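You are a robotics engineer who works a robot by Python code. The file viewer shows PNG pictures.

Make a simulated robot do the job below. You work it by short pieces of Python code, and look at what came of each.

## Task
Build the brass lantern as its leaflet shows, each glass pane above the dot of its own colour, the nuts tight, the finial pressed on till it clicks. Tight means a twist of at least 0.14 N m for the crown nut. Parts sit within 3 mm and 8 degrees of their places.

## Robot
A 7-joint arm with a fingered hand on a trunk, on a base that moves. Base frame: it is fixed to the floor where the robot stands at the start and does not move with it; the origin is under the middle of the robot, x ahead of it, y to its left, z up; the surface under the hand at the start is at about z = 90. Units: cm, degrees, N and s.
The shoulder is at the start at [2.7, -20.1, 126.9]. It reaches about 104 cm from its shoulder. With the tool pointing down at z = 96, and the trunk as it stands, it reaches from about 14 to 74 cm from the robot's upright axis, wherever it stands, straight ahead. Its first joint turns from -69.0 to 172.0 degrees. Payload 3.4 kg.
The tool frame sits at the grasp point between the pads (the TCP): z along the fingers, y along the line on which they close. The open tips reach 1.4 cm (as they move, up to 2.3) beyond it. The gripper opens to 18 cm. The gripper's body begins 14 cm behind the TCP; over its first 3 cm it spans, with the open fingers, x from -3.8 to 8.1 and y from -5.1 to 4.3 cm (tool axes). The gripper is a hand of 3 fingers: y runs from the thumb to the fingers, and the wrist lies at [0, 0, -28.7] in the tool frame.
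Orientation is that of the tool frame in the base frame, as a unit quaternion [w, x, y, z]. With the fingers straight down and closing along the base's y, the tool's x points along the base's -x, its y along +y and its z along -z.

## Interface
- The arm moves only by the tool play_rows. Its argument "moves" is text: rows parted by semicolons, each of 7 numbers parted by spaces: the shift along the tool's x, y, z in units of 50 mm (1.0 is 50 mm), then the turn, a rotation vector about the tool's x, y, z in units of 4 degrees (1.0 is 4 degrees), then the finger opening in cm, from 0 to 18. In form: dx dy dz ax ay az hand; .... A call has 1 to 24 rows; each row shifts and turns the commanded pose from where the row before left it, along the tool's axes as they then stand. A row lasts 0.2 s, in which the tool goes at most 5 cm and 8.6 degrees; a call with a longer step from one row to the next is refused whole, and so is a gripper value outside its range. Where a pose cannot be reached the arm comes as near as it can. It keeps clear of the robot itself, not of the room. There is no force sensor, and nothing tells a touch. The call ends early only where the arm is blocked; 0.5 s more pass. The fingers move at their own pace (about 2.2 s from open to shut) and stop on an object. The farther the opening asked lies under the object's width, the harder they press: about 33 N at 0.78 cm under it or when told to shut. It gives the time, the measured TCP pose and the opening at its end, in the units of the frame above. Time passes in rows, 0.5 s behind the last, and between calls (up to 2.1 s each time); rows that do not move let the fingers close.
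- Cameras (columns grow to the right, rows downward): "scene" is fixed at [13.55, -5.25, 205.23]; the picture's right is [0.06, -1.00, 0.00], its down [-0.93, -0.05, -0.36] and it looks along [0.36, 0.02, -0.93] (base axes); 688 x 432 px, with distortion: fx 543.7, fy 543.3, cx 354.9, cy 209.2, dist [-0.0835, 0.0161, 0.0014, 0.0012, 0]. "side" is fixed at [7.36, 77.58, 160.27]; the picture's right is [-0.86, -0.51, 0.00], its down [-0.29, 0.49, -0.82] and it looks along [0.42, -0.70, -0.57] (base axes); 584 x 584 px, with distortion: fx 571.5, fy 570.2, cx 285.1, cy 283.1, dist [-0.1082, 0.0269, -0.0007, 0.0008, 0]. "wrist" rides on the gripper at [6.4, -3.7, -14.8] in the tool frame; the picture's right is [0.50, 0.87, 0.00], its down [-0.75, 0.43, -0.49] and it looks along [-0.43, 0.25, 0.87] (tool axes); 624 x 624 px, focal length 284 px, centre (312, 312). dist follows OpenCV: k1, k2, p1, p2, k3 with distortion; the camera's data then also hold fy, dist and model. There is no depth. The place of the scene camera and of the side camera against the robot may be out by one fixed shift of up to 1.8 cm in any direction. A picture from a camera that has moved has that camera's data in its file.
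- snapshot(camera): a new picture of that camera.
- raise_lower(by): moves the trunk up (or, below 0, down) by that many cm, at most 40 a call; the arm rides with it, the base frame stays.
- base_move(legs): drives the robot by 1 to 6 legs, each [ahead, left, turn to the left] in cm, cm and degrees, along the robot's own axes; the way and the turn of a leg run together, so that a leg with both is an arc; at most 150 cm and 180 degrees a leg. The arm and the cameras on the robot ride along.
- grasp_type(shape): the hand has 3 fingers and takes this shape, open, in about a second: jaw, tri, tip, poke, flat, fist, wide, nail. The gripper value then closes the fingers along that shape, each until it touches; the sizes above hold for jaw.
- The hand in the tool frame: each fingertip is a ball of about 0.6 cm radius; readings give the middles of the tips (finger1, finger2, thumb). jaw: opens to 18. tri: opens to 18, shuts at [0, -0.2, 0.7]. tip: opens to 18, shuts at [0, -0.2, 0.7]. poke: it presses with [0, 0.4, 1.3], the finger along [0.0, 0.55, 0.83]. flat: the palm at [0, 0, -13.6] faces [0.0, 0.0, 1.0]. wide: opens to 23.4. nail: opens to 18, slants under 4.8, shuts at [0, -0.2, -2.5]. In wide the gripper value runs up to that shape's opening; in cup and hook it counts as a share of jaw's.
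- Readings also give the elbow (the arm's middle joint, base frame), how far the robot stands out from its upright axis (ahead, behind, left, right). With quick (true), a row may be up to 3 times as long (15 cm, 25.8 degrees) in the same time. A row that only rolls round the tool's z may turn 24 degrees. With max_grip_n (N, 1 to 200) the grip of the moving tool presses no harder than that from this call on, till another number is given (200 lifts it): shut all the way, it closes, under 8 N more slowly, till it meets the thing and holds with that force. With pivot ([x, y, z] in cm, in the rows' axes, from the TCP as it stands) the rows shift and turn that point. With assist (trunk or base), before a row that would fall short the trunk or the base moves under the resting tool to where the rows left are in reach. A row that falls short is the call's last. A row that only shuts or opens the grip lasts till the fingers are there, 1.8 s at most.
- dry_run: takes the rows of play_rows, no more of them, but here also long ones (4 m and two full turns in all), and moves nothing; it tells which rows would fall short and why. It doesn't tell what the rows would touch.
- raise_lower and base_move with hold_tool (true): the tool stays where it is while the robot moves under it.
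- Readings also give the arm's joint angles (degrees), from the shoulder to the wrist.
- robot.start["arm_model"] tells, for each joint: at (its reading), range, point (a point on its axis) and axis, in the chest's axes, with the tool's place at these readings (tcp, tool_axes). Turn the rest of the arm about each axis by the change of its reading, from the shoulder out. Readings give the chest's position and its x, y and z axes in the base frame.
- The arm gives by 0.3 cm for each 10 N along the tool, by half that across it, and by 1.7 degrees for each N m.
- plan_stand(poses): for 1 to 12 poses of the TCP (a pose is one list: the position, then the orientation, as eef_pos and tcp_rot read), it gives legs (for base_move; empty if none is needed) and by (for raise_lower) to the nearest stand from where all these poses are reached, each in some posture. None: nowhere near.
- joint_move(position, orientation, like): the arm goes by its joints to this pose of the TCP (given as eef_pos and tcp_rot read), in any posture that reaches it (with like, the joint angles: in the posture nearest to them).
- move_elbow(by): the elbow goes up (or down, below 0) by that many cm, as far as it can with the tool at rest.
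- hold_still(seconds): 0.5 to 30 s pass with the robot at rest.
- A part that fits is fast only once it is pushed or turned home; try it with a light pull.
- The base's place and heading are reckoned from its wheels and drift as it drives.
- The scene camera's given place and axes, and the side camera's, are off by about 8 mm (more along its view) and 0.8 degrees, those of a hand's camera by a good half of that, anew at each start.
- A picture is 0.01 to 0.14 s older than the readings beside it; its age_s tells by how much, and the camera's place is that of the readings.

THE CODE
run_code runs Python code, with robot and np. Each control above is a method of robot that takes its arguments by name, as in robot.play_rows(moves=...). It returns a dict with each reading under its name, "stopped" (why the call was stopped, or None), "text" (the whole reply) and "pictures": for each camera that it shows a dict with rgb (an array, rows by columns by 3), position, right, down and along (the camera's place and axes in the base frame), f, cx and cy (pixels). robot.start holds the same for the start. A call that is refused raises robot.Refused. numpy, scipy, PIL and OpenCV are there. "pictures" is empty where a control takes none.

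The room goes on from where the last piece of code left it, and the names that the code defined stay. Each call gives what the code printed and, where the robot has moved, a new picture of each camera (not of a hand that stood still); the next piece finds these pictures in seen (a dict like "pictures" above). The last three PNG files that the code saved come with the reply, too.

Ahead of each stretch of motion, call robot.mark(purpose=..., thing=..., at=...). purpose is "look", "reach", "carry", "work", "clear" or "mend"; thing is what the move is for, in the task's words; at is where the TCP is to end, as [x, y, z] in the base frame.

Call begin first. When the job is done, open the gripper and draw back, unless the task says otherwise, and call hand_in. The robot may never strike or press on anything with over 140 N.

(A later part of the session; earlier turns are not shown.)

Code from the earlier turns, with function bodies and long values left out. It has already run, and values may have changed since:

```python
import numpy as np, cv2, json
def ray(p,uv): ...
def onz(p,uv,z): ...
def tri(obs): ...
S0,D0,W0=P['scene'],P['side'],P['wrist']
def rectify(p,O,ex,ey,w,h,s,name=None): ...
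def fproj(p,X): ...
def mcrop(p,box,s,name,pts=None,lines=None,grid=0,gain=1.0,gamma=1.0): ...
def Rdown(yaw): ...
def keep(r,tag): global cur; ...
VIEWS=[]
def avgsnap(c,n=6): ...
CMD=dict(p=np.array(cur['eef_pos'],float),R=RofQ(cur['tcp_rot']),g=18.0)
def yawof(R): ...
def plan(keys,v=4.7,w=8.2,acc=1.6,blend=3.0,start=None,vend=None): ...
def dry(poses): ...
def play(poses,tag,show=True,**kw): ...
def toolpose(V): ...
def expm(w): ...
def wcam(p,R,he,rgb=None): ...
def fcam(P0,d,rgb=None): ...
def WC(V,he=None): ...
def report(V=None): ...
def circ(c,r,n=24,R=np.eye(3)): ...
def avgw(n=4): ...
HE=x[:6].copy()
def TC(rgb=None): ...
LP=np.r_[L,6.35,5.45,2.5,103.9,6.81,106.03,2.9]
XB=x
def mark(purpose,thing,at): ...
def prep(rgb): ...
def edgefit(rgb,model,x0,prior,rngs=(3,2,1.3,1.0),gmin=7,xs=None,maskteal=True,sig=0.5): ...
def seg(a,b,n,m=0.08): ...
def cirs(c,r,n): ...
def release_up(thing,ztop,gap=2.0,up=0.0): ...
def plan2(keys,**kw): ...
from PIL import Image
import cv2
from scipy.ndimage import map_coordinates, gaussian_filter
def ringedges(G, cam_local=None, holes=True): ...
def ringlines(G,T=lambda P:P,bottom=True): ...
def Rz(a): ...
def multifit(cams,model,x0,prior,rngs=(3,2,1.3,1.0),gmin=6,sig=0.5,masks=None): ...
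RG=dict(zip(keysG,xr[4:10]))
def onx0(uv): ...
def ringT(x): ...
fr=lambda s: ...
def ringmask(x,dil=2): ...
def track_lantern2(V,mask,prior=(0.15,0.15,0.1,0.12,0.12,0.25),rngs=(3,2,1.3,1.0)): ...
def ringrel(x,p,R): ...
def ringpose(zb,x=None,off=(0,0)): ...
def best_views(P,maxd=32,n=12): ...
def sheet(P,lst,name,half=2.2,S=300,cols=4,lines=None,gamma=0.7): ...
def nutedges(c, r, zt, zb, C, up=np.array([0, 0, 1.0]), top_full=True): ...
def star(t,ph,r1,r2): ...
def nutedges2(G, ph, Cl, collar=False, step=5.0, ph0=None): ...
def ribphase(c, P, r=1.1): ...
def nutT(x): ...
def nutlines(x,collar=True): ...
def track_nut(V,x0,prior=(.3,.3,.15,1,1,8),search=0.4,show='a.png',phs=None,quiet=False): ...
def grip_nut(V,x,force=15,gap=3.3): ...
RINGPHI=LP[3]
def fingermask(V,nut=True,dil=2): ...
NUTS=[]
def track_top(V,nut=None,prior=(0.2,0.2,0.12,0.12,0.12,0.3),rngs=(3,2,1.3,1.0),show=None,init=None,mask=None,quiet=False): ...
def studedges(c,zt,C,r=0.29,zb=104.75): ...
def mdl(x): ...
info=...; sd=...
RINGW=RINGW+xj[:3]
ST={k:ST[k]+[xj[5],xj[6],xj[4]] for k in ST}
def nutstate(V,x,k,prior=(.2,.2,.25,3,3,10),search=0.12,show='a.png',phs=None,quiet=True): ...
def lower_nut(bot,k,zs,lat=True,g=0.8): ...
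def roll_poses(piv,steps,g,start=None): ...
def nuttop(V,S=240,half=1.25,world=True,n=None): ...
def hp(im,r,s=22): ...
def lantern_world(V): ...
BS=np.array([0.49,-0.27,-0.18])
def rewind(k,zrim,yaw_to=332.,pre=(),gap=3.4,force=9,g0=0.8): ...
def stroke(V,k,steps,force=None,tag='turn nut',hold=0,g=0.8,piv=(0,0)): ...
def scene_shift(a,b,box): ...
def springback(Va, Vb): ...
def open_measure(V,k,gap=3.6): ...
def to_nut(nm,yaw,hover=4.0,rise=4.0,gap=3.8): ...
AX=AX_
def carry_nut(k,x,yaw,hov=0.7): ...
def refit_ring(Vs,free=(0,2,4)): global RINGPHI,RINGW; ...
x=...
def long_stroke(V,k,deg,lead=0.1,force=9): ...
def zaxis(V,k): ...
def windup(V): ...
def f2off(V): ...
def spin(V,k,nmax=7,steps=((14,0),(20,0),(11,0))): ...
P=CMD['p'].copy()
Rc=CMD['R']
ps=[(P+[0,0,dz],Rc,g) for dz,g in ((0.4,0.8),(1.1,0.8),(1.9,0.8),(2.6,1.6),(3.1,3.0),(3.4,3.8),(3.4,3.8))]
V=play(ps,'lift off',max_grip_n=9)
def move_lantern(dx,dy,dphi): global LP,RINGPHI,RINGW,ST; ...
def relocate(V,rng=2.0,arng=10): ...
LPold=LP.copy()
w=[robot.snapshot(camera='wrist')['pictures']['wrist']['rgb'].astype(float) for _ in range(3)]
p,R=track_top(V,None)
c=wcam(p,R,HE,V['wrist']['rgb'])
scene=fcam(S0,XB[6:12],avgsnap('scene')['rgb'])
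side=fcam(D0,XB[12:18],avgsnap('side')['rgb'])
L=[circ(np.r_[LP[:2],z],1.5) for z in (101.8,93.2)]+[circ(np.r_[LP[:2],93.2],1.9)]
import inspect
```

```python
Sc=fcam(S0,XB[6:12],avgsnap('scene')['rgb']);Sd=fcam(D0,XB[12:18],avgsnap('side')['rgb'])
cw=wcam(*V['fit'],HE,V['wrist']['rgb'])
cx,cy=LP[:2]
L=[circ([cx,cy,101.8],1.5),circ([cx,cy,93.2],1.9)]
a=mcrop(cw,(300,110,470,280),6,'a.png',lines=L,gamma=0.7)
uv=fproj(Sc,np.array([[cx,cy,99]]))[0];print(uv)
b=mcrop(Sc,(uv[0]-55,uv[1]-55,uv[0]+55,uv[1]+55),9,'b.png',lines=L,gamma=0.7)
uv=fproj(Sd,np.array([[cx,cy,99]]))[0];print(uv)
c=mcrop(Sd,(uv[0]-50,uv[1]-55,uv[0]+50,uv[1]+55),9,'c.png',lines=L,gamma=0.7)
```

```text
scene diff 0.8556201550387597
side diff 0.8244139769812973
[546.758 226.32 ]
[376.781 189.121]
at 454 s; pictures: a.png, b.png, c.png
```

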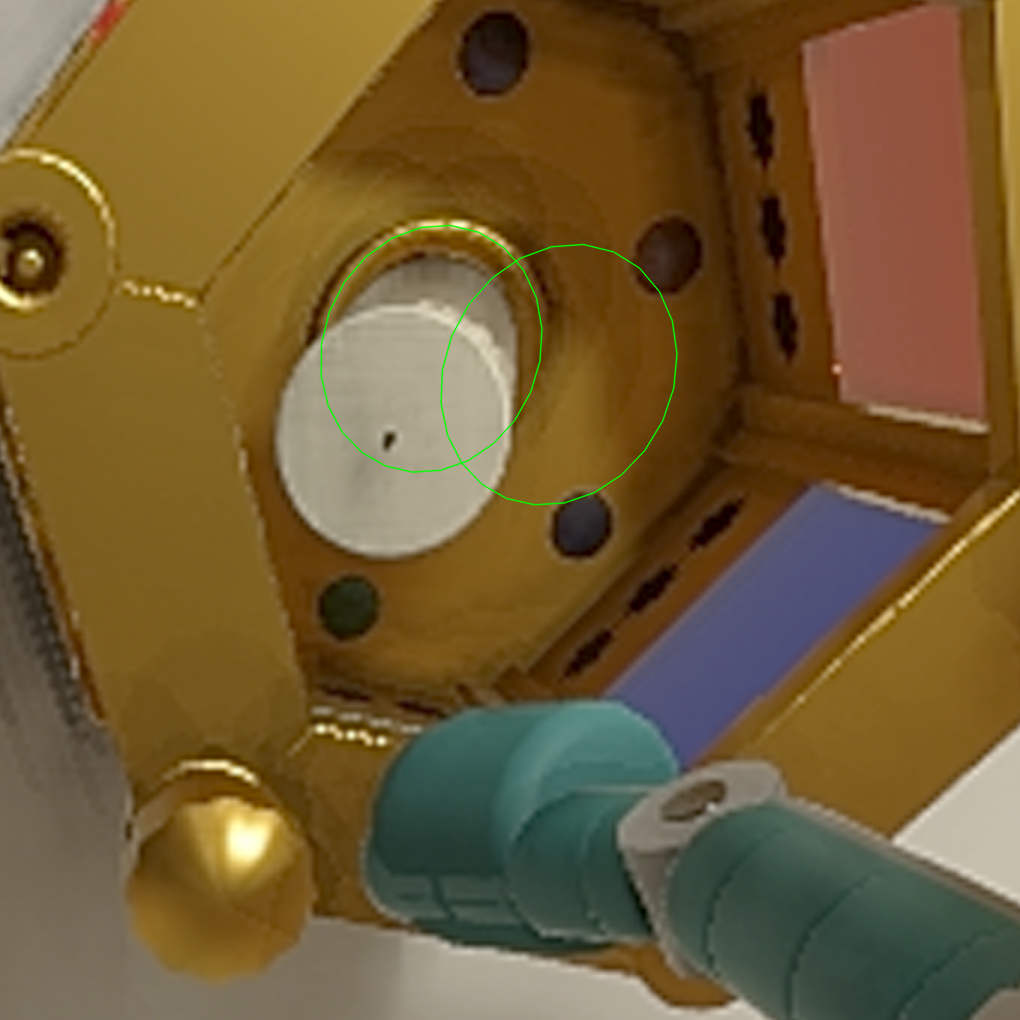

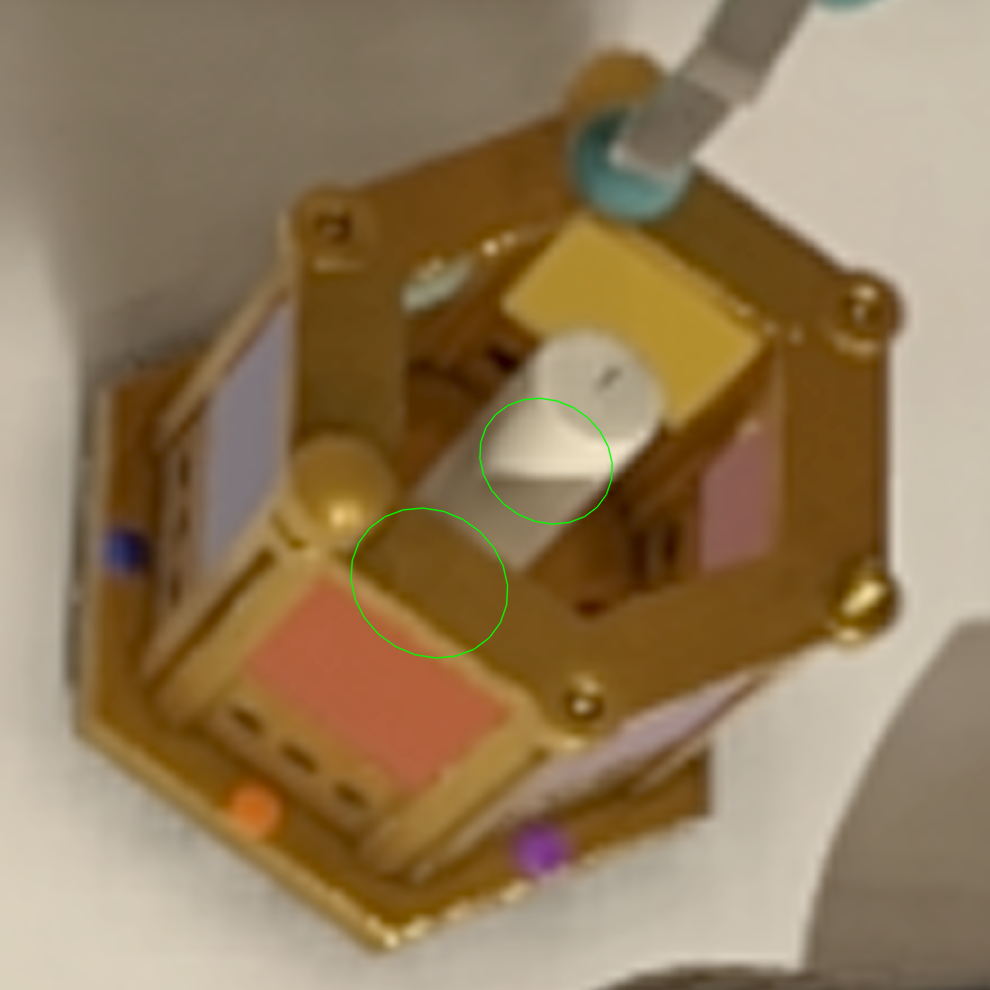

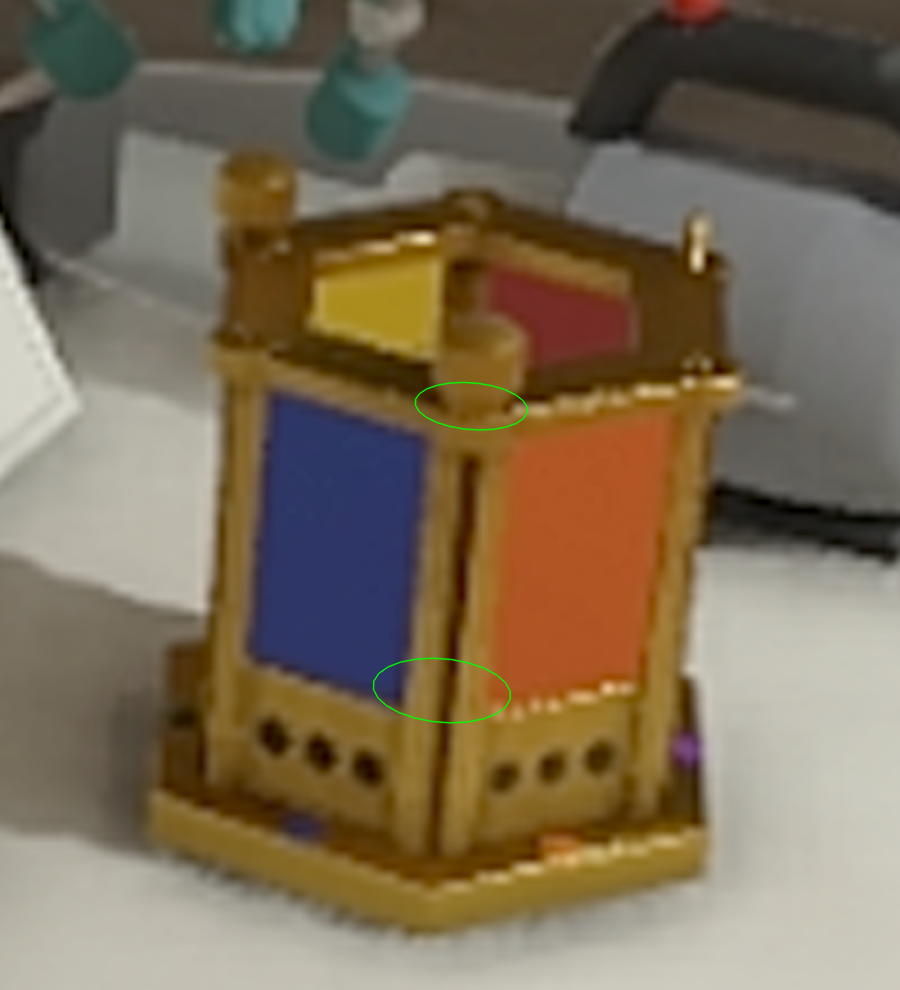

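```python
print([(i,v['tag']) for i,v in enumerate(VIEWS[:22])])
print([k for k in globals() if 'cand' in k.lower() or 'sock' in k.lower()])
X,e=tri([(cw,(300+395/6,110+430/6)),(Sc,(491+598/9,171+385/9))]);print(X,e)
# earlier pictures of the candle standing upright (ring on)
print([(i,v['tag']) for i,v in enumerate(VIEWS)][-60:])
```

```text
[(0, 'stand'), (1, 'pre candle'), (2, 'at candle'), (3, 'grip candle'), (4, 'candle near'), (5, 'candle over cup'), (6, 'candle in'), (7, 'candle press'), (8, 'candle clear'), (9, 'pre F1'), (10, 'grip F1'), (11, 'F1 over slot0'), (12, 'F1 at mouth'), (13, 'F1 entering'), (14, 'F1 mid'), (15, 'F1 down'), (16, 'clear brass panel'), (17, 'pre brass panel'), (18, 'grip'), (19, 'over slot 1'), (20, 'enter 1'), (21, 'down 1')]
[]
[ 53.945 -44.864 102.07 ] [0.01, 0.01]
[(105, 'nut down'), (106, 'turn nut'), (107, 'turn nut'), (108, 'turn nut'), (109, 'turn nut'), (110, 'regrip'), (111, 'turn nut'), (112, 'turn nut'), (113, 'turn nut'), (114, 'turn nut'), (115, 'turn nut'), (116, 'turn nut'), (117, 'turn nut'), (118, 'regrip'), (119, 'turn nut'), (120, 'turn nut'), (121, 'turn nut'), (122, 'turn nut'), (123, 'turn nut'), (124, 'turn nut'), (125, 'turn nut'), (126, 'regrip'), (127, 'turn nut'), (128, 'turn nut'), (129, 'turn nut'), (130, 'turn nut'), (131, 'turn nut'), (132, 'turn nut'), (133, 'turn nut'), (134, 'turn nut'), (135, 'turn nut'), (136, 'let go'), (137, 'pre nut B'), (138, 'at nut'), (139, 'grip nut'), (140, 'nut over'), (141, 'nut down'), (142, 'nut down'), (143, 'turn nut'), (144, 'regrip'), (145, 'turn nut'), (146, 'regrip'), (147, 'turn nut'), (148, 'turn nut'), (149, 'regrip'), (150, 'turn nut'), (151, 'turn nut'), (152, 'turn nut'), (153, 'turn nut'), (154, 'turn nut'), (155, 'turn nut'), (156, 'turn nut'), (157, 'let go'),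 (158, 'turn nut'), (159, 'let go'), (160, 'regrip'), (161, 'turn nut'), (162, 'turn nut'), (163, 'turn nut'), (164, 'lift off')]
at 454 s; pictures: none, as the robot has not moved
```

```python
ims=[]
for i in (3,4,5,6,7,8):
    im=np.asarray(VIEWS[i]['wrist']['rgb']);ims.append(cv2.resize(im[112:512,112:512],(600,600),interpolation=cv2.INTER_CUBIC))
    print(i,VIEWS[i]['tag'],toolpose(VIEWS[i])[0].round(2),VIEWS[i]['tips'].tolist(),VIEWS[i].get('cmd',{}).get('p'))
Image.fromarray(np.vstack([np.hstack(ims[:3]),np.hstack(ims[3:])])).save('a.png')
```

```text
3 grip candle [46.92 48.28 97.86] [[1.53, 0.91, 0.68], [-1.53, 0.91, 0.62], [-0.07, -1.89, 0.53]] [47.175 48.114 97.622]
4 candle near [ 52.55 -32.69 117.34] [[1.45, 0.81, 0.64], [-1.49, 0.86, 0.59], [0.04, -1.96, 0.6]] [ 53. -33. 117.]
5 candle over cup [ 54.28 -43.95 102.27] [[1.45, 0.81, 0.64], [-1.49, 0.86, 0.59], [0.04, -1.96, 0.6]] [ 54.677 -44.211 101.965]
6 candle in [ 54.41 -43.95  99.65] [[1.45, 0.81, 0.64], [-1.49, 0.86, 0.59], [0.04, -1.96, 0.6]] [ 54.757 -44.211  99.265]
7 candle press [ 54.32 -43.94  99.47] [[1.45, 0.81, 0.64], [-1.49, 0.86, 0.59], [0.04, -1.96, 0.6]] [ 54.757 -44.211  98.865]
8 candle clear [ 54.44 -43.74 111.21] [[2.64, 1.49, 0.68], [-2.51, 1.44, 0.74], [0.08, -2.99, 0.72]] [ 54.757 -44.211 110.7  ]
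at 454 s; pictures: a.png
```

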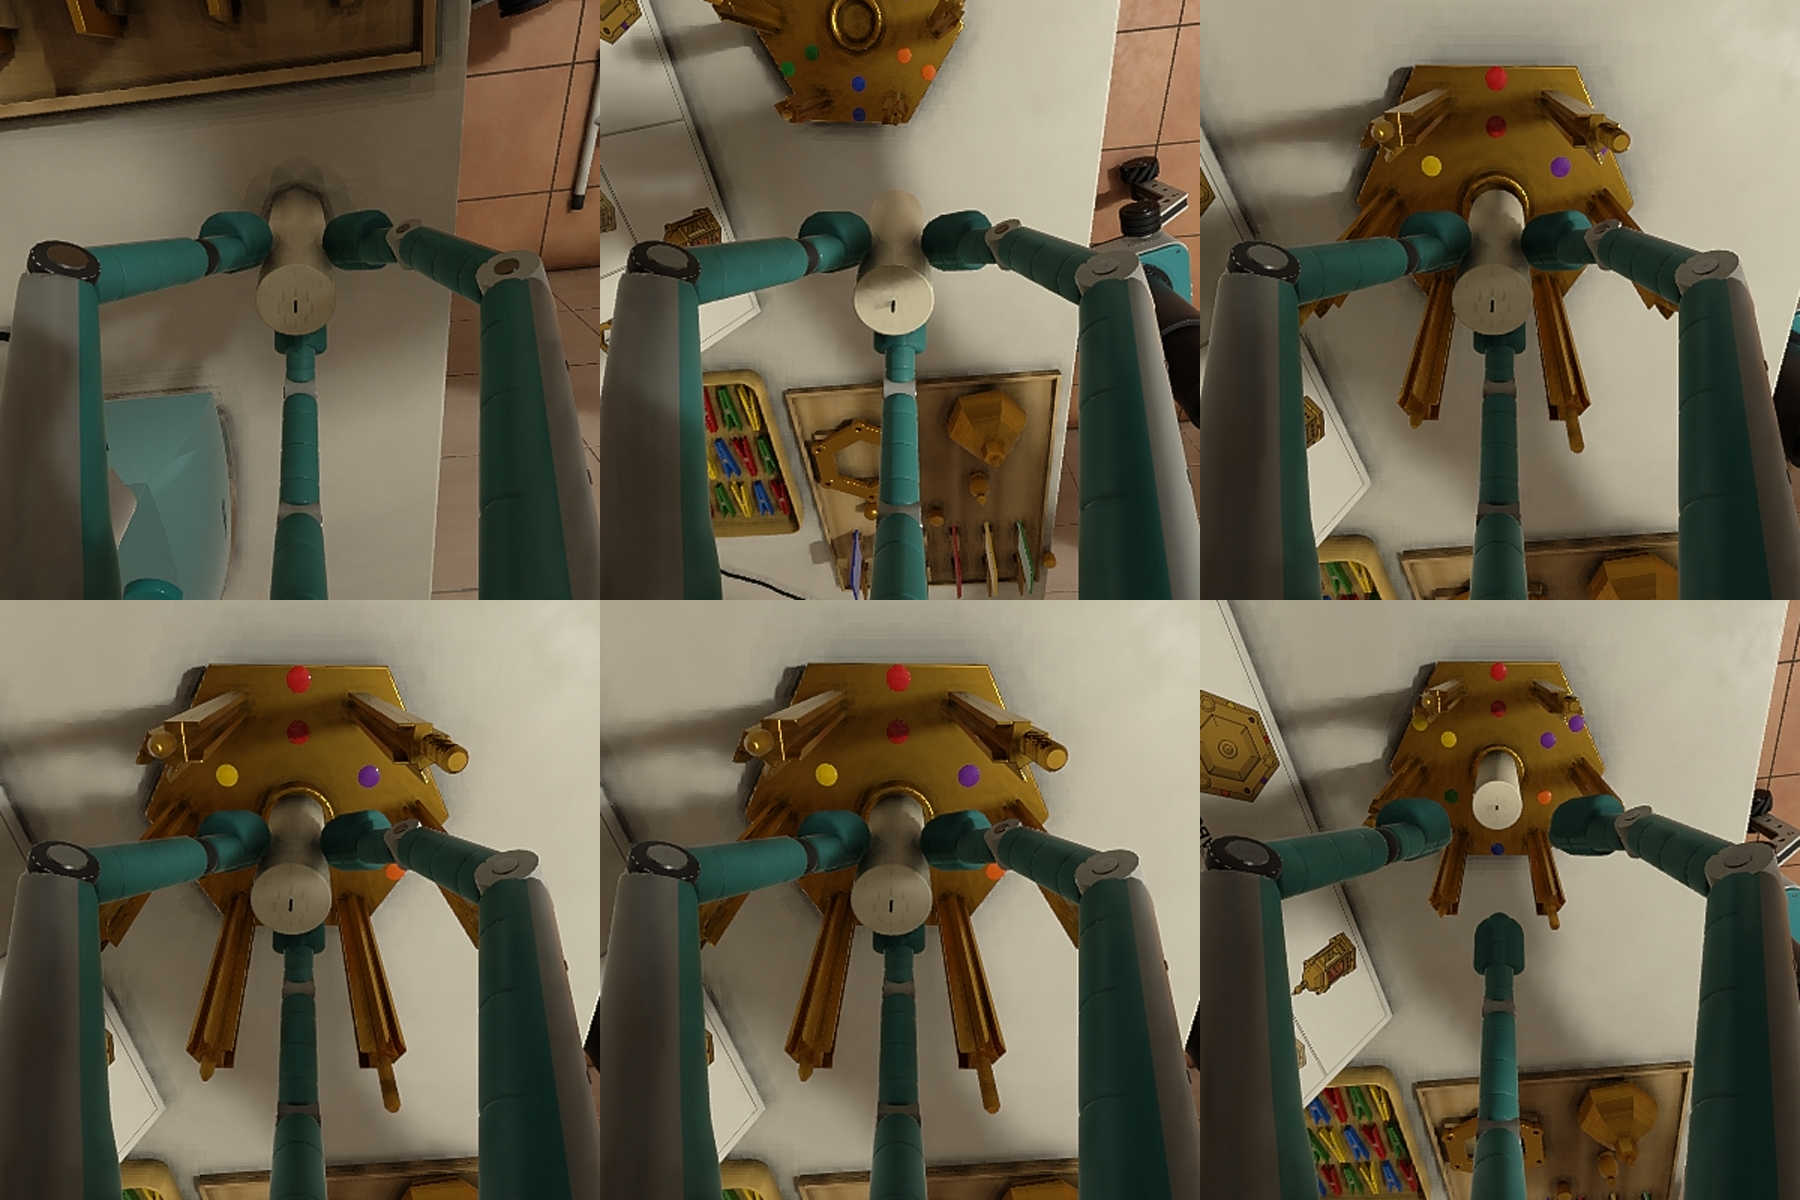

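```python
c4=WC(VIEWS[4]);P=np.array([54.42,-43.97,92.5])
uv=fproj(c4,P[None])[0]
a=mcrop(c4,(uv[0]-30,uv[1]-30,uv[0]+30,uv[1]+30),12,None,gamma=0.7)
c8=WC(VIEWS[8]);uv=fproj(c8,(P+[0,0,3])[None])[0]
b=mcrop(c8,(uv[0]-40,uv[1]-40,uv[0]+40,uv[1]+40),9,None,gamma=0.7)
Image.fromarray(np.hstack([a,b])).save('a.png')
c6=WC(VIEWS[6]);uv=fproj(c6,(P+[0,0,3])[None])[0]
mcrop(c6,(uv[0]-50,uv[1]-50,uv[0]+50,uv[1]+90),7,'b.png',gamma=0.7,lines=[circ([54.42,-43.97,93.2],1.9)])
# side view at the start
print(VIEWS[0].keys())
c=fcam(D0,XB[12:18],VIEWS[0]['side']['rgb']);uv=fproj(c,P[None])[0]
a=mcrop(c,(uv[0]-35,uv[1]-35,uv[0]+35,uv[1]+35),10,None,gamma=0.7)
c=fcam(S0,XB[6:12],VIEWS[0]['scene']['rgb']);uv=fproj(c,P[None])[0]
b=mcrop(c,(uv[0]-35,uv[1]-35,uv[0]+35,uv[1]+35),10,None,gamma=0.7)
Image.fromarray(np.hstack([a,b])).save('c.png')
```

```text
dict_keys(['tag', 'p', 'q', 'gap', 'tips', 'j', 'scene', 'wrist', 'side'])
at 454 s; pictures: a.png, b.png, c.png
```

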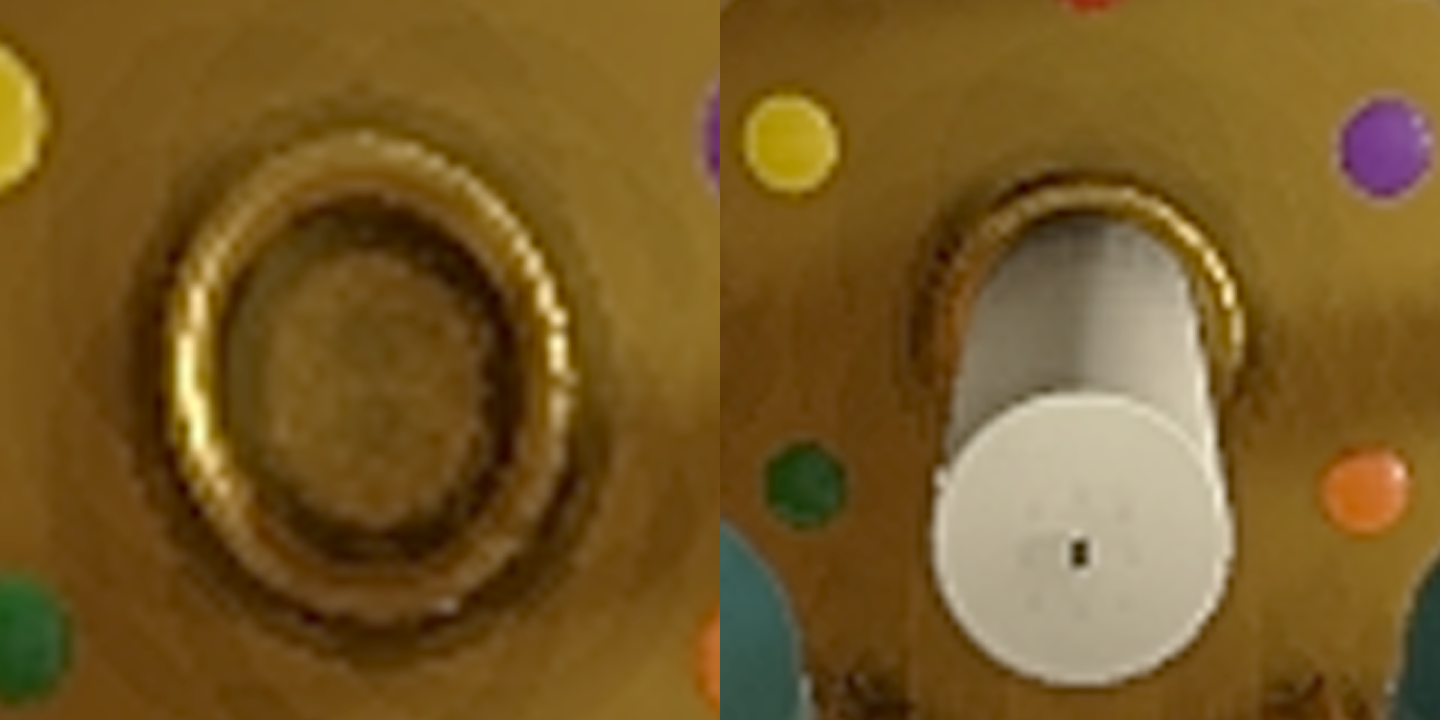

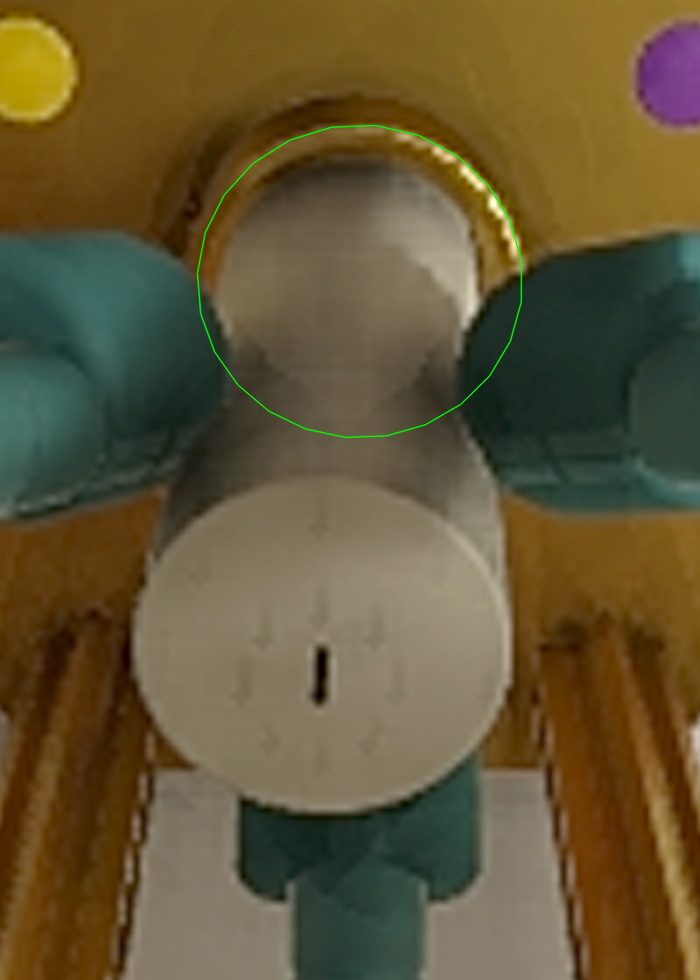

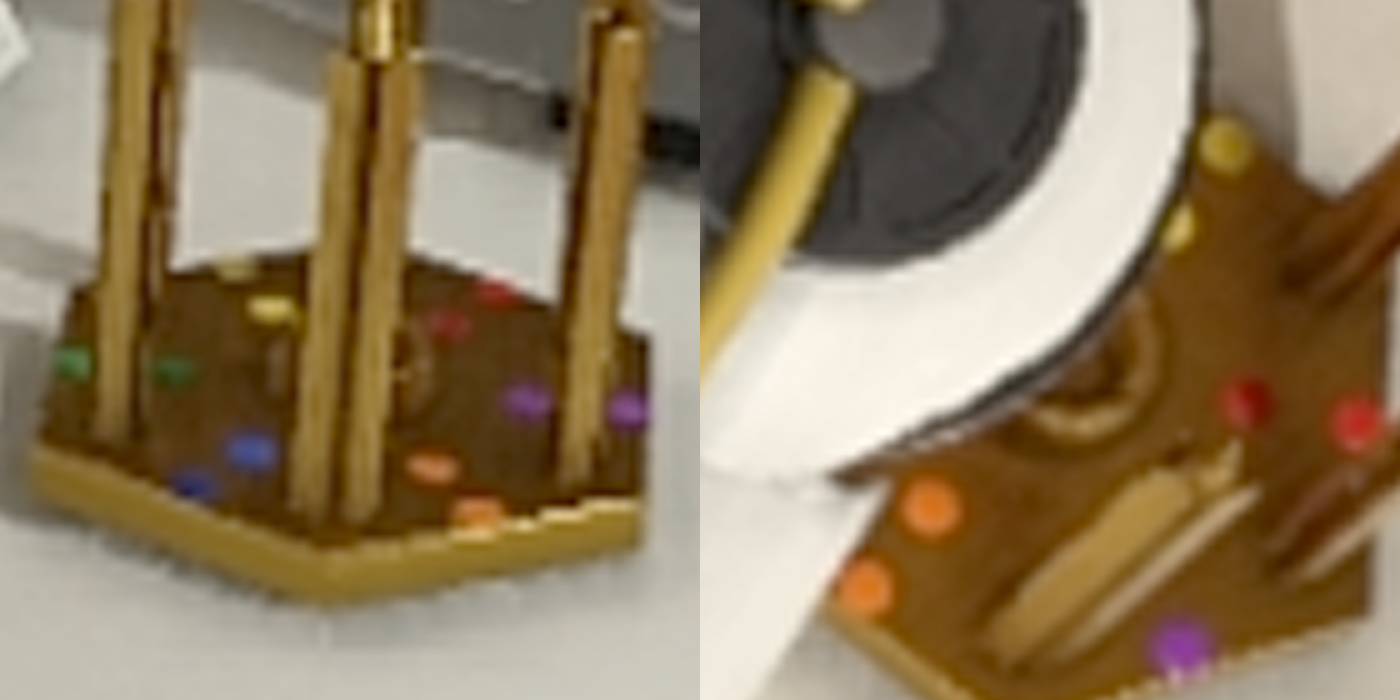

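```python
def candle_edges(c,top,ax,r,L0=0.3,L1=7.5,n=36,ns=14):
    ax=ax/np.linalg.norm(ax);u=np.cross(ax,[0,1.,0]);u/=np.linalg.norm(u);w=np.cross(ax,u)
    t=np.arange(n)*2*np.pi/n;f=lambda t:top+r*(np.cos(t)[:,None]*u+np.sin(t)[:,None]*w)
    A=[f(t)];B=[f(t+0.02)]
    d=np.array(c['position'])-top;d-=ax*(d@ax);D=np.linalg.norm(d);d/=D;e=np.cross(ax,d)
    if D>r*1.05:
        ca=r/D;sa=np.sqrt(1-ca*ca)
        for s in(1,-1):
            o=top+r*(ca*d+s*sa*e);a,b=seg(o-ax*L0,o-ax*L1,ns);A.append(a);B.append(b)
    return np.vstack(A),np.vstack(B)
# upright, views 8, and others without ring
cams=[WC(VIEWS[8])]
lab=[8]
for i in (11,12,16,19,20):
    cams.append(WC(VIEWS[i]));lab.append(i)
cams.append(fcam(D0,XB[12:18],VIEWS[8]['side']['rgb']));lab.append('side')
def model(x):
    return [tuple(fproj(c,E) for E in candle_edges(c,x[:3],np.array([0,0,1.]),x[3])) for c in cams]
x,sd,info=multifit([c['rgb'] for c in cams],model,[54.42,-43.97,101.8,1.5],np.array([.3,.3,.4,.2]),rngs=(4,3,2,1.3))
print(x.round(2),sd.round(3),info)
CU=x.copy()
sheet(np.array([54.42,-43.97,98]),list(zip(cams,lab)),'a.png',half=6,S=400,lines=[circ(x[:3],x[3]),circ([54.42,-43.97,93.2],1.9)])
cams=[cw,Sc]
def model(x):
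    return [tuple(fproj(c,E) for E in candle_edges(c,x[:3],np.r_[x[3:5],1.],CU[3],L1=(8.5,5.5)[i])) for i,c in enumerate(cams)]
x,sd,info=multifit([c['rgb'] for c in cams],model,[53.945,-44.864,102.07,0.17,-0.14],np.array([.3,.3,.4,.1,.1]),rngs=(3,2,1.3))
print(x.round(3),sd.round(3),info);CL=x.copy()
ax=np.r_[x[3:5],1];ax/=np.linalg.norm(ax);print('lean',np.degrees(np.arccos(ax[2])),'dir',np.degrees(np.arctan2(ax[1],ax[0])),'foot',x[:3]-10*ax-np.r_[LP[:2],0])
mcrop(cw,(335,135,405,215),12,'b.png',pts=candle_edges(cw,x[:3],ax,CU[3],L1=9.5)[0],gamma=0.6)
```

```text
Traceback (most recent call last):
  File "code146", line 17, in <module>
    cams.append(fcam(D0,XB[12:18],VIEWS[8]['side']['rgb']));lab.append('side')
                                  ~~~~~~~~^^^^^^^^
KeyError: 'side'
at 454 s; pictures: none, as the robot has not moved
```

```python
print([i for i,v in enumerate(VIEWS[:60]) if 'side' in v])
def model(x):
    return [tuple(fproj(c,E) for E in candle_edges(c,x[:3],np.array([0,0,1.]),x[3])) for c in cams]
x,sd,info=multifit([c['rgb'] for c in cams],model,[54.42,-43.97,101.8,1.5],np.array([.3,.3,.4,.2]),rngs=(4,3,2,1.3))
print(x.round(2),sd.round(3),info)
CU=x.copy()
sheet(np.array([54.42,-43.97,98]),list(zip(cams,lab)),'a.png',half=6,S=400,cols=3,lines=[circ(x[:3],x[3]),circ([54.42,-43.97,93.2],1.9)])
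cams=[cw,Sc]
def model(x):
    return [tuple(fproj(c,E) for E in candle_edges(c,x[:3],np.r_[x[3:5],1.],CU[3],L1=(8.5,5.5)[i])) for i,c in enumerate(cams)]
x,sd,info=multifit([c['rgb'] for c in cams],model,[53.945,-44.864,102.07,0.17,-0.14],np.array([.3,.3,.4,.1,.1]),rngs=(3,2,1.3))
print(x.round(3),sd.round(3),info);CL=x.copy()
ax=np.r_[x[3:5],1];ax/=np.linalg.norm(ax);print('lean',np.degrees(np.arccos(ax[2])),'dir',np.degrees(np.arctan2(ax[1],ax[0])),'foot',x[:3]-10*ax-np.r_[LP[:2],0])
mcrop(cw,(335,135,405,215),12,'b.png',pts=candle_edges(cw,x[:3],ax,CU[3],L1=9.5)[0],gamma=0.6)
```

```text
[0, 1, 2, 4, 5, 6, 9, 10, 11, 12]
[ 54.55 -43.91 102.1    1.51] [0.007 0.008 0.021 0.005] [(62, 64, 0.24), (24, 64, 0.47), (25, 64, 0.6), (23, 64, 0.95), (27, 64, 0.18), (28, 64, 0.22)]
[ 53.986 -44.866 101.843   0.177  -0.157] [0.01  0.011 0.045 0.005 0.003] [(63, 64, 0.18), (64, 64, 0.35)]
lean 13.306488290169296 dir -41.50991243413863 foot [-0.027  0.175 92.111]
at 454 s; pictures: a.png, b.png
```

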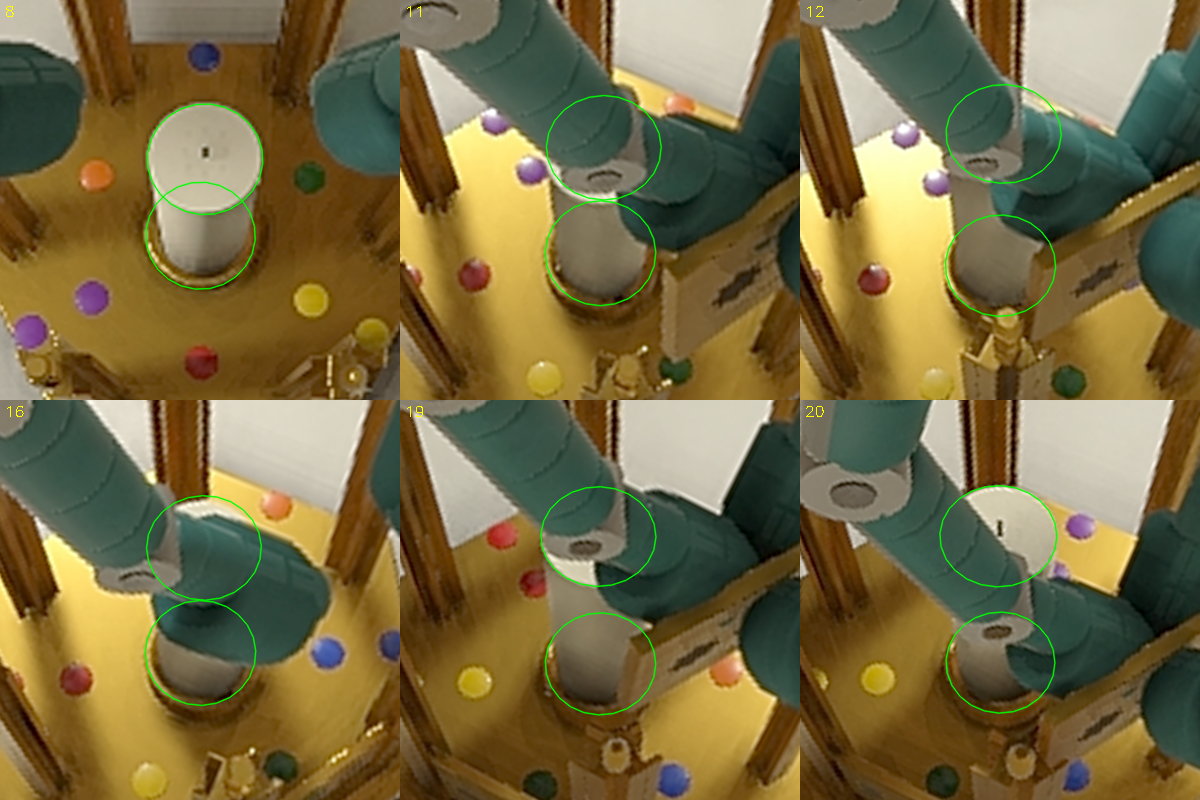

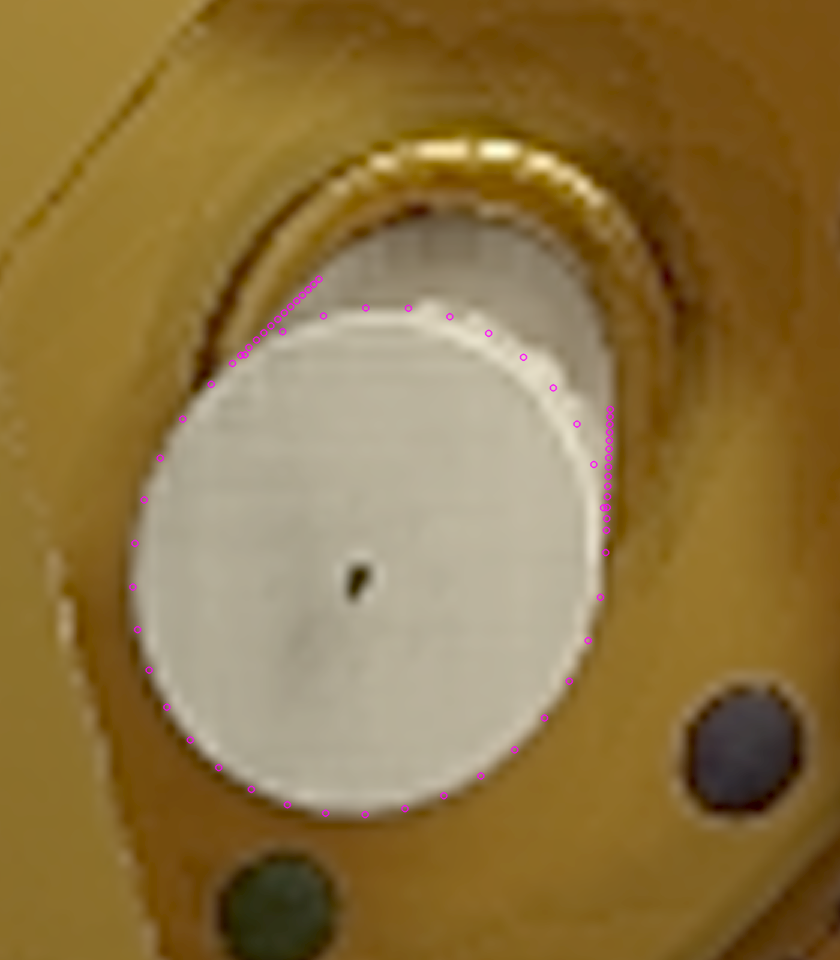

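```python
gaps=[(i,v['tag'],round(float(v['gap']),1)) for i,v in enumerate(VIEWS)]
print(sorted(gaps,key=lambda g:g[2])[:8],sorted(gaps,key=lambda g:-g[2])[:10])
print(robot.snapshot(camera='wrist')['text'][:1500])
def fingerplane(i,ang=150,S=40):
    c=dict(TC(),rgb=VIEWS[i]['wrist']['rgb'])
    e=np.array([np.cos(np.radians(ang)),np.sin(np.radians(ang)),0])
    im=rectify(c,-1*e+[0,0,-10],e,np.array([0,0,1.]),13,13,S).copy()
    im=np.clip(255*(im/255.)**0.7,0,255).astype(np.uint8)
    for r in range(0,13):
        for z in range(-9,3): cv2.circle(im,(int((r+1)*S),int((z+10)*S)),2 if (r and z) else 3,(255,255,0) if (r and z) else (255,0,0),-1)
    t=VIEWS[i]['tips'][1];cv2.circle(im,(int((t@e+1)*S),int((t[2]+10)*S)),int(0.6*S),(255,0,255),1)
    cv2.putText(im,'%d gap %.1f'%(i,VIEWS[i]['gap']),(5,20),0,0.6,(0,255,0),2)
    return im
idx=[sorted(gaps,key=lambda g:g[2])[0][0],139,6,164,sorted(gaps,key=lambda g:-g[2])[2][0],sorted(gaps,key=lambda g:-g[2])[0][0]]
ims=[fingerplane(i) for i in idx]
Image.fromarray(np.vstack([np.hstack(ims[:3]),np.hstack(ims[3:])])).save('a.png')
```

```text
[(72, 'grip', 0.0), (73, 'over slot 4', 0.0), (74, 'enter 4', 0.0), (163, 'turn nut', 0.0), (40, 'grip', 0.1), (41, 'lift', 0.1), (75, 'down 4', 0.1), (42, 'over slot 4', 0.2)] [(0, 'stand', 18.0), (89, 'pre ring', 15.6), (90, 'at ring', 14.9), (96, 'clear ring', 14.9), (91, 'grip ring', 12.6), (92, 'lift ring', 12.6), (93, 'ring over', 12.6), (94, 'ring on studs', 12.6), (95, 'ring down', 12.6), (1, 'pre candle', 6.9)]
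taken
at 454 s; pictures: a.png
```

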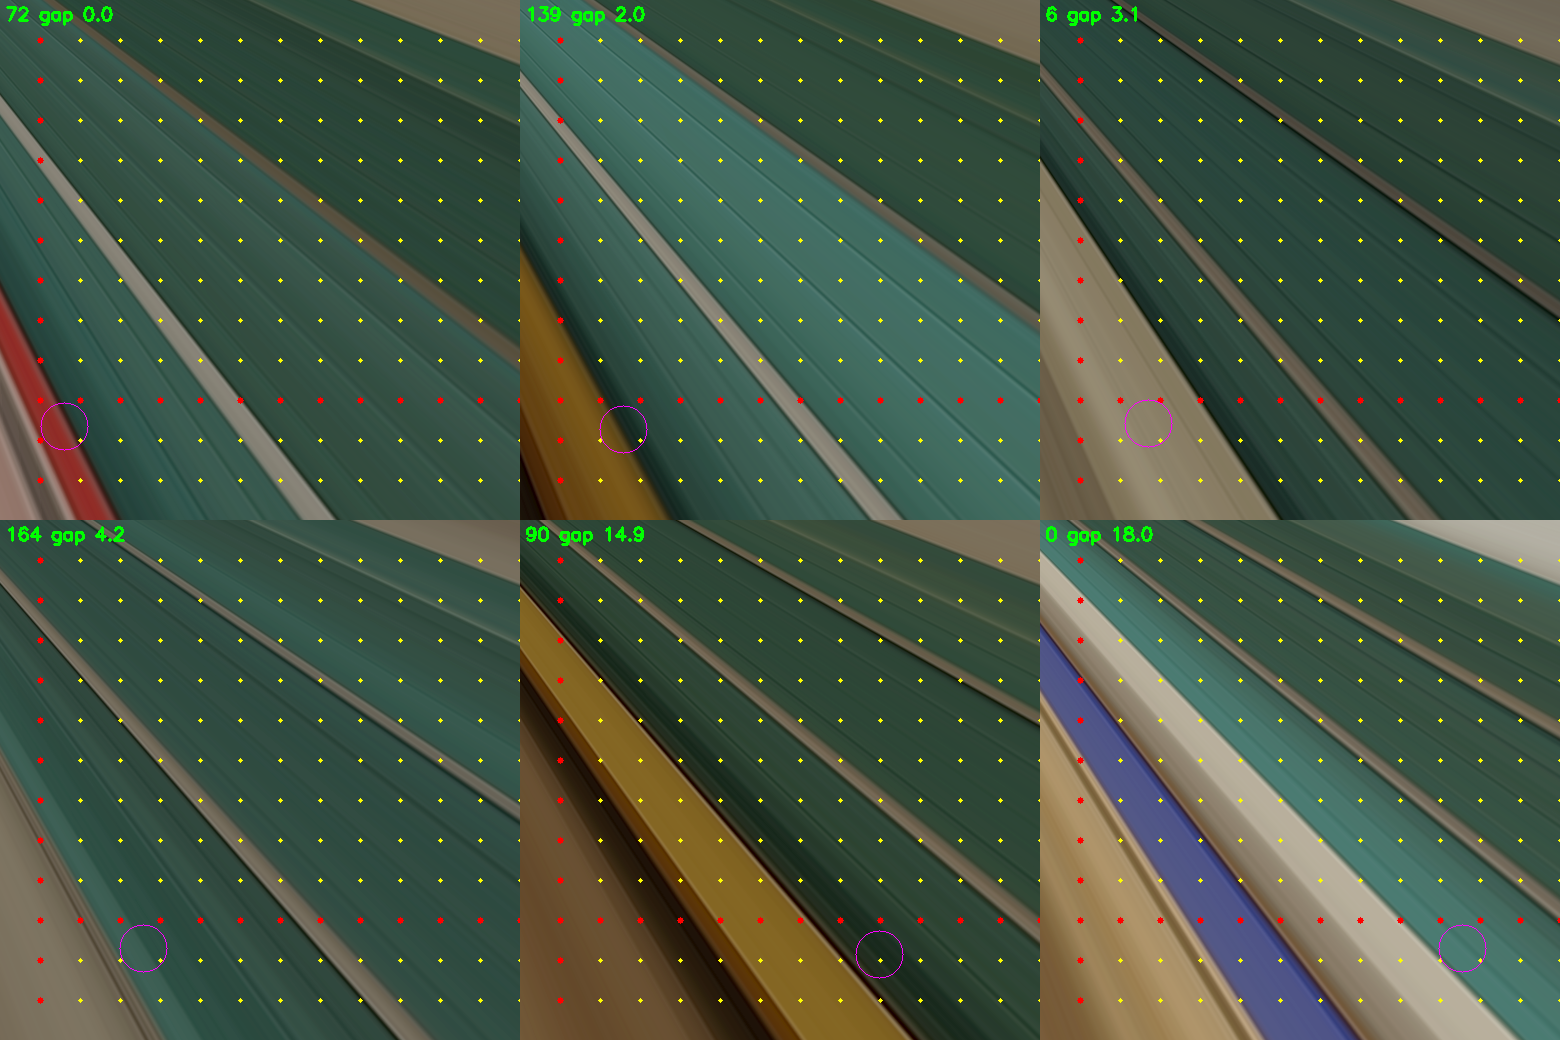

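```python
def fingerplane(i,ang=270,S=40,k=2):
    c=dict(TC(),rgb=VIEWS[i]['wrist']['rgb'])
    e=np.array([np.cos(np.radians(ang)),np.sin(np.radians(ang)),0])
    im=rectify(c,-1*e+[0,0,-10],e,np.array([0,0,1.]),13,13,S).copy()
    im=np.clip(255*(im/255.)**0.7,0,255).astype(np.uint8)
    for r in range(0,13):
        for z in range(-9,3): cv2.circle(im,(int((r+1)*S),int((z+10)*S)),2 if (r and z) else 3,(255,255,0) if (r and z) else (255,0,0),-1)
    t=VIEWS[i]['tips'][k];cv2.circle(im,(int((t@e+1)*S),int((t[2]+10)*S)),int(0.6*S),(255,0,255),1)
    cv2.putText(im,'%d gap %.1f'%(i,VIEWS[i]['gap']),(5,20),0,0.6,(0,255,0),2)
    return im
ims=[fingerplane(i) for i in idx]
Image.fromarray(np.vstack([np.hstack(ims[:3]),np.hstack(ims[3:])])).save('a.png')
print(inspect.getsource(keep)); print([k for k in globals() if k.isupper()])
```

```text
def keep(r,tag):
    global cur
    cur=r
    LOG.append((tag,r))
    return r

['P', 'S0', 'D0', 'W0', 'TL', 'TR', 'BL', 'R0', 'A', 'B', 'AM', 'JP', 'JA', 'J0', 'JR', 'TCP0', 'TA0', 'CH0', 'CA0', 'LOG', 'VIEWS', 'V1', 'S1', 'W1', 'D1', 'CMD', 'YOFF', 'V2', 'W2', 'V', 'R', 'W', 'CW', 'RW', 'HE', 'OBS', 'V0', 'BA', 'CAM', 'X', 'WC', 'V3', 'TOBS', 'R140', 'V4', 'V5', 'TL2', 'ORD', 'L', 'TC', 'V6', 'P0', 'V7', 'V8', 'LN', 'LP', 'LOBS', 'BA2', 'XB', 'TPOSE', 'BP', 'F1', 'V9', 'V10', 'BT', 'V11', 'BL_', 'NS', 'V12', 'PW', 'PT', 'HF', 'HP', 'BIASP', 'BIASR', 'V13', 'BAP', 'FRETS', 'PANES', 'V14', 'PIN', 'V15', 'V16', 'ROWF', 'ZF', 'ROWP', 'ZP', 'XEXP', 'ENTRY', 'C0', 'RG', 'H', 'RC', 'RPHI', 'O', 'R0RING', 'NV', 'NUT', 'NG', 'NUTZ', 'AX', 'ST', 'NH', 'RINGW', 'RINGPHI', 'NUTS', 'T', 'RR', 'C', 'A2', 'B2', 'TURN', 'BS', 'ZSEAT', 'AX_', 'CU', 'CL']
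at 454 s; pictures: a.png
```

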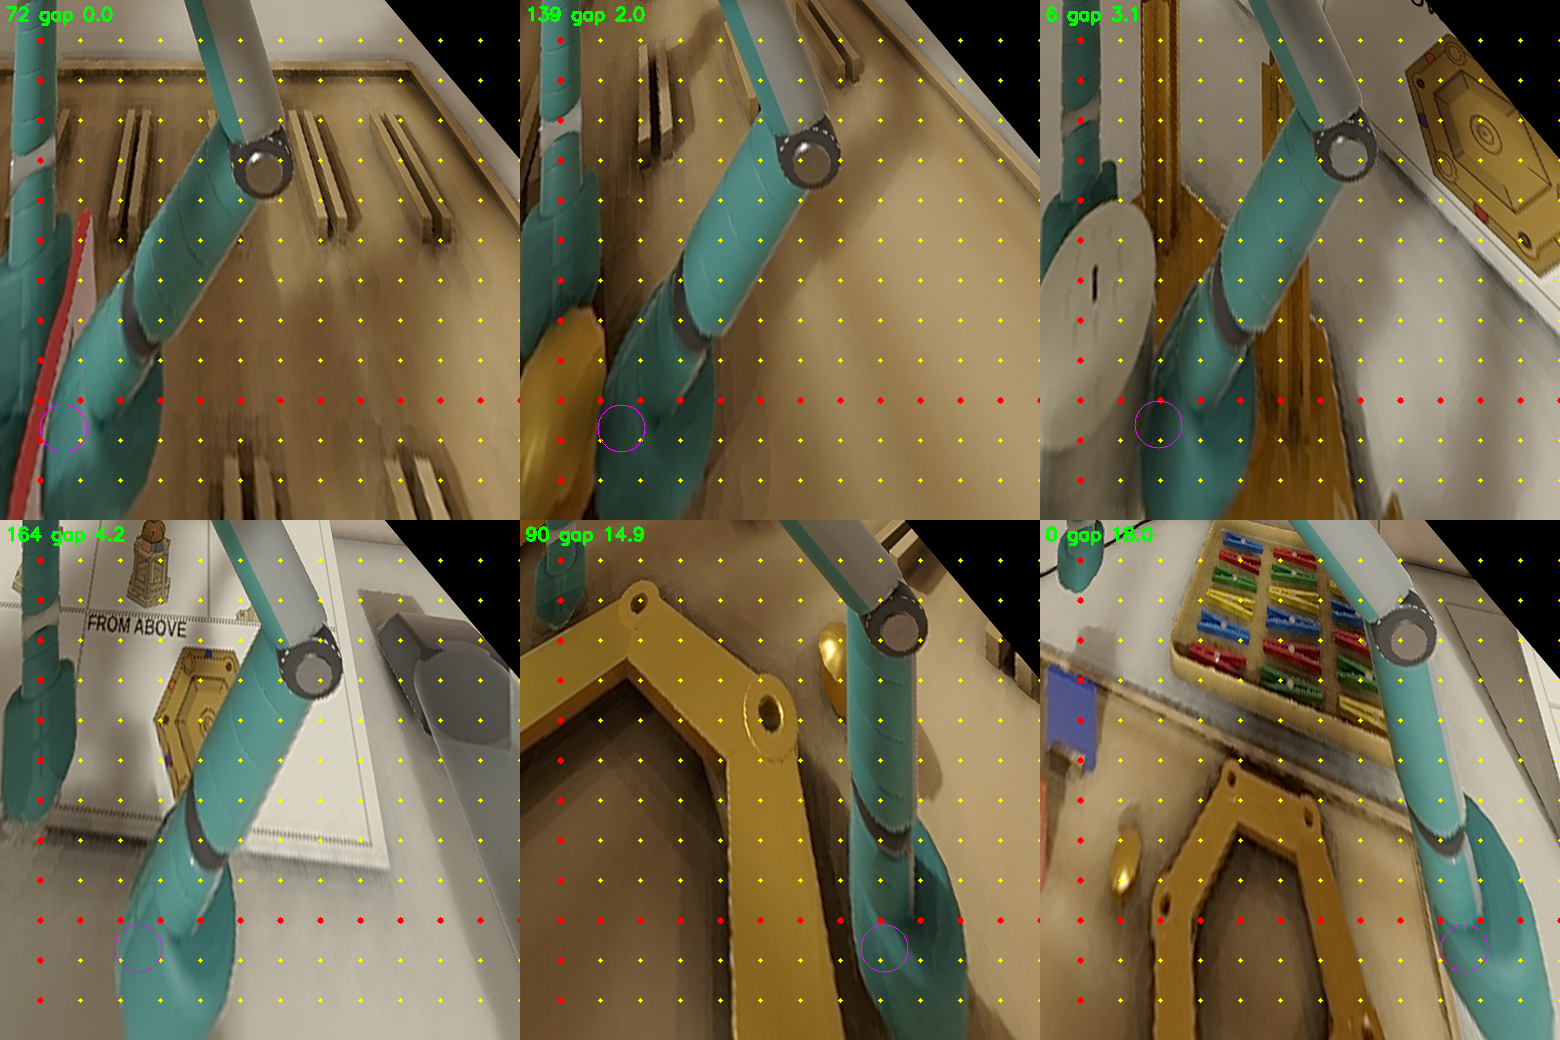

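```python
ctr=np.array(LP[:2]);uu=CL[:2]-ctr;dl=np.linalg.norm(uu);uu/=dl;print(dl,np.degrees(np.arctan2(uu[1],uu[0])))
def tiltR(deg,yaw):   # top of the hand leans toward -uu
    axr=np.cross([0,0,1.],np.r_[-uu,0]);return expm(axr*deg)@Rdown(yaw)
def tcp_for_tips(c,R): return np.array(c)-R@[0,0,0.67]+BS
Rt=tiltR(9,82);print(Rt[:,2])
hov=tcp_for_tips(np.r_[ctr+uu*2.0,103.9],Rt)
mark('mend','candle',np.r_[CL[:2],103.3])
P=CMD['p'].copy()
ps=plan([(np.r_[hov[:2]-uu*0.5+[1.0,0],109.6],tiltR(6,84),0.6,3.0),(hov-Rt[:,2]*2.6,Rt,0.6,2.0),(hov,Rt,0.6,1.2)],blend=1.5,acc=1.2)
for q in ps: print(np.round(q[0]-BS,2),round(q[2],2))
r=dry(ps)
```

```text
2.168762703832382 -38.5213390012716
[ 0.122 -0.097 -0.988]
[ 60.26 -45.06 110.03] 3.37
[ 58.38 -44.84 109.95] 2.48
[ 55.81 -44.55 109.84] 1.27
[ 54.16 -44.4  109.05] 0.62
[ 53.62 -44.44 107.46] 0.6
[ 53.56 -44.52 106.35] 0.6
[ 53.68 -44.62 105.29] 0.6
[ 53.77 -44.7  104.56] 0.6
8 rows; dry: every row is in reach
fingertips at the last pose, as now bent (base frame): [[51.1, -42.6, 103.0], [56.3, -43.8, 104.0], [53.6, -47.2, 103.9]]
at 454 s; pictures: scene, wrist, side
```

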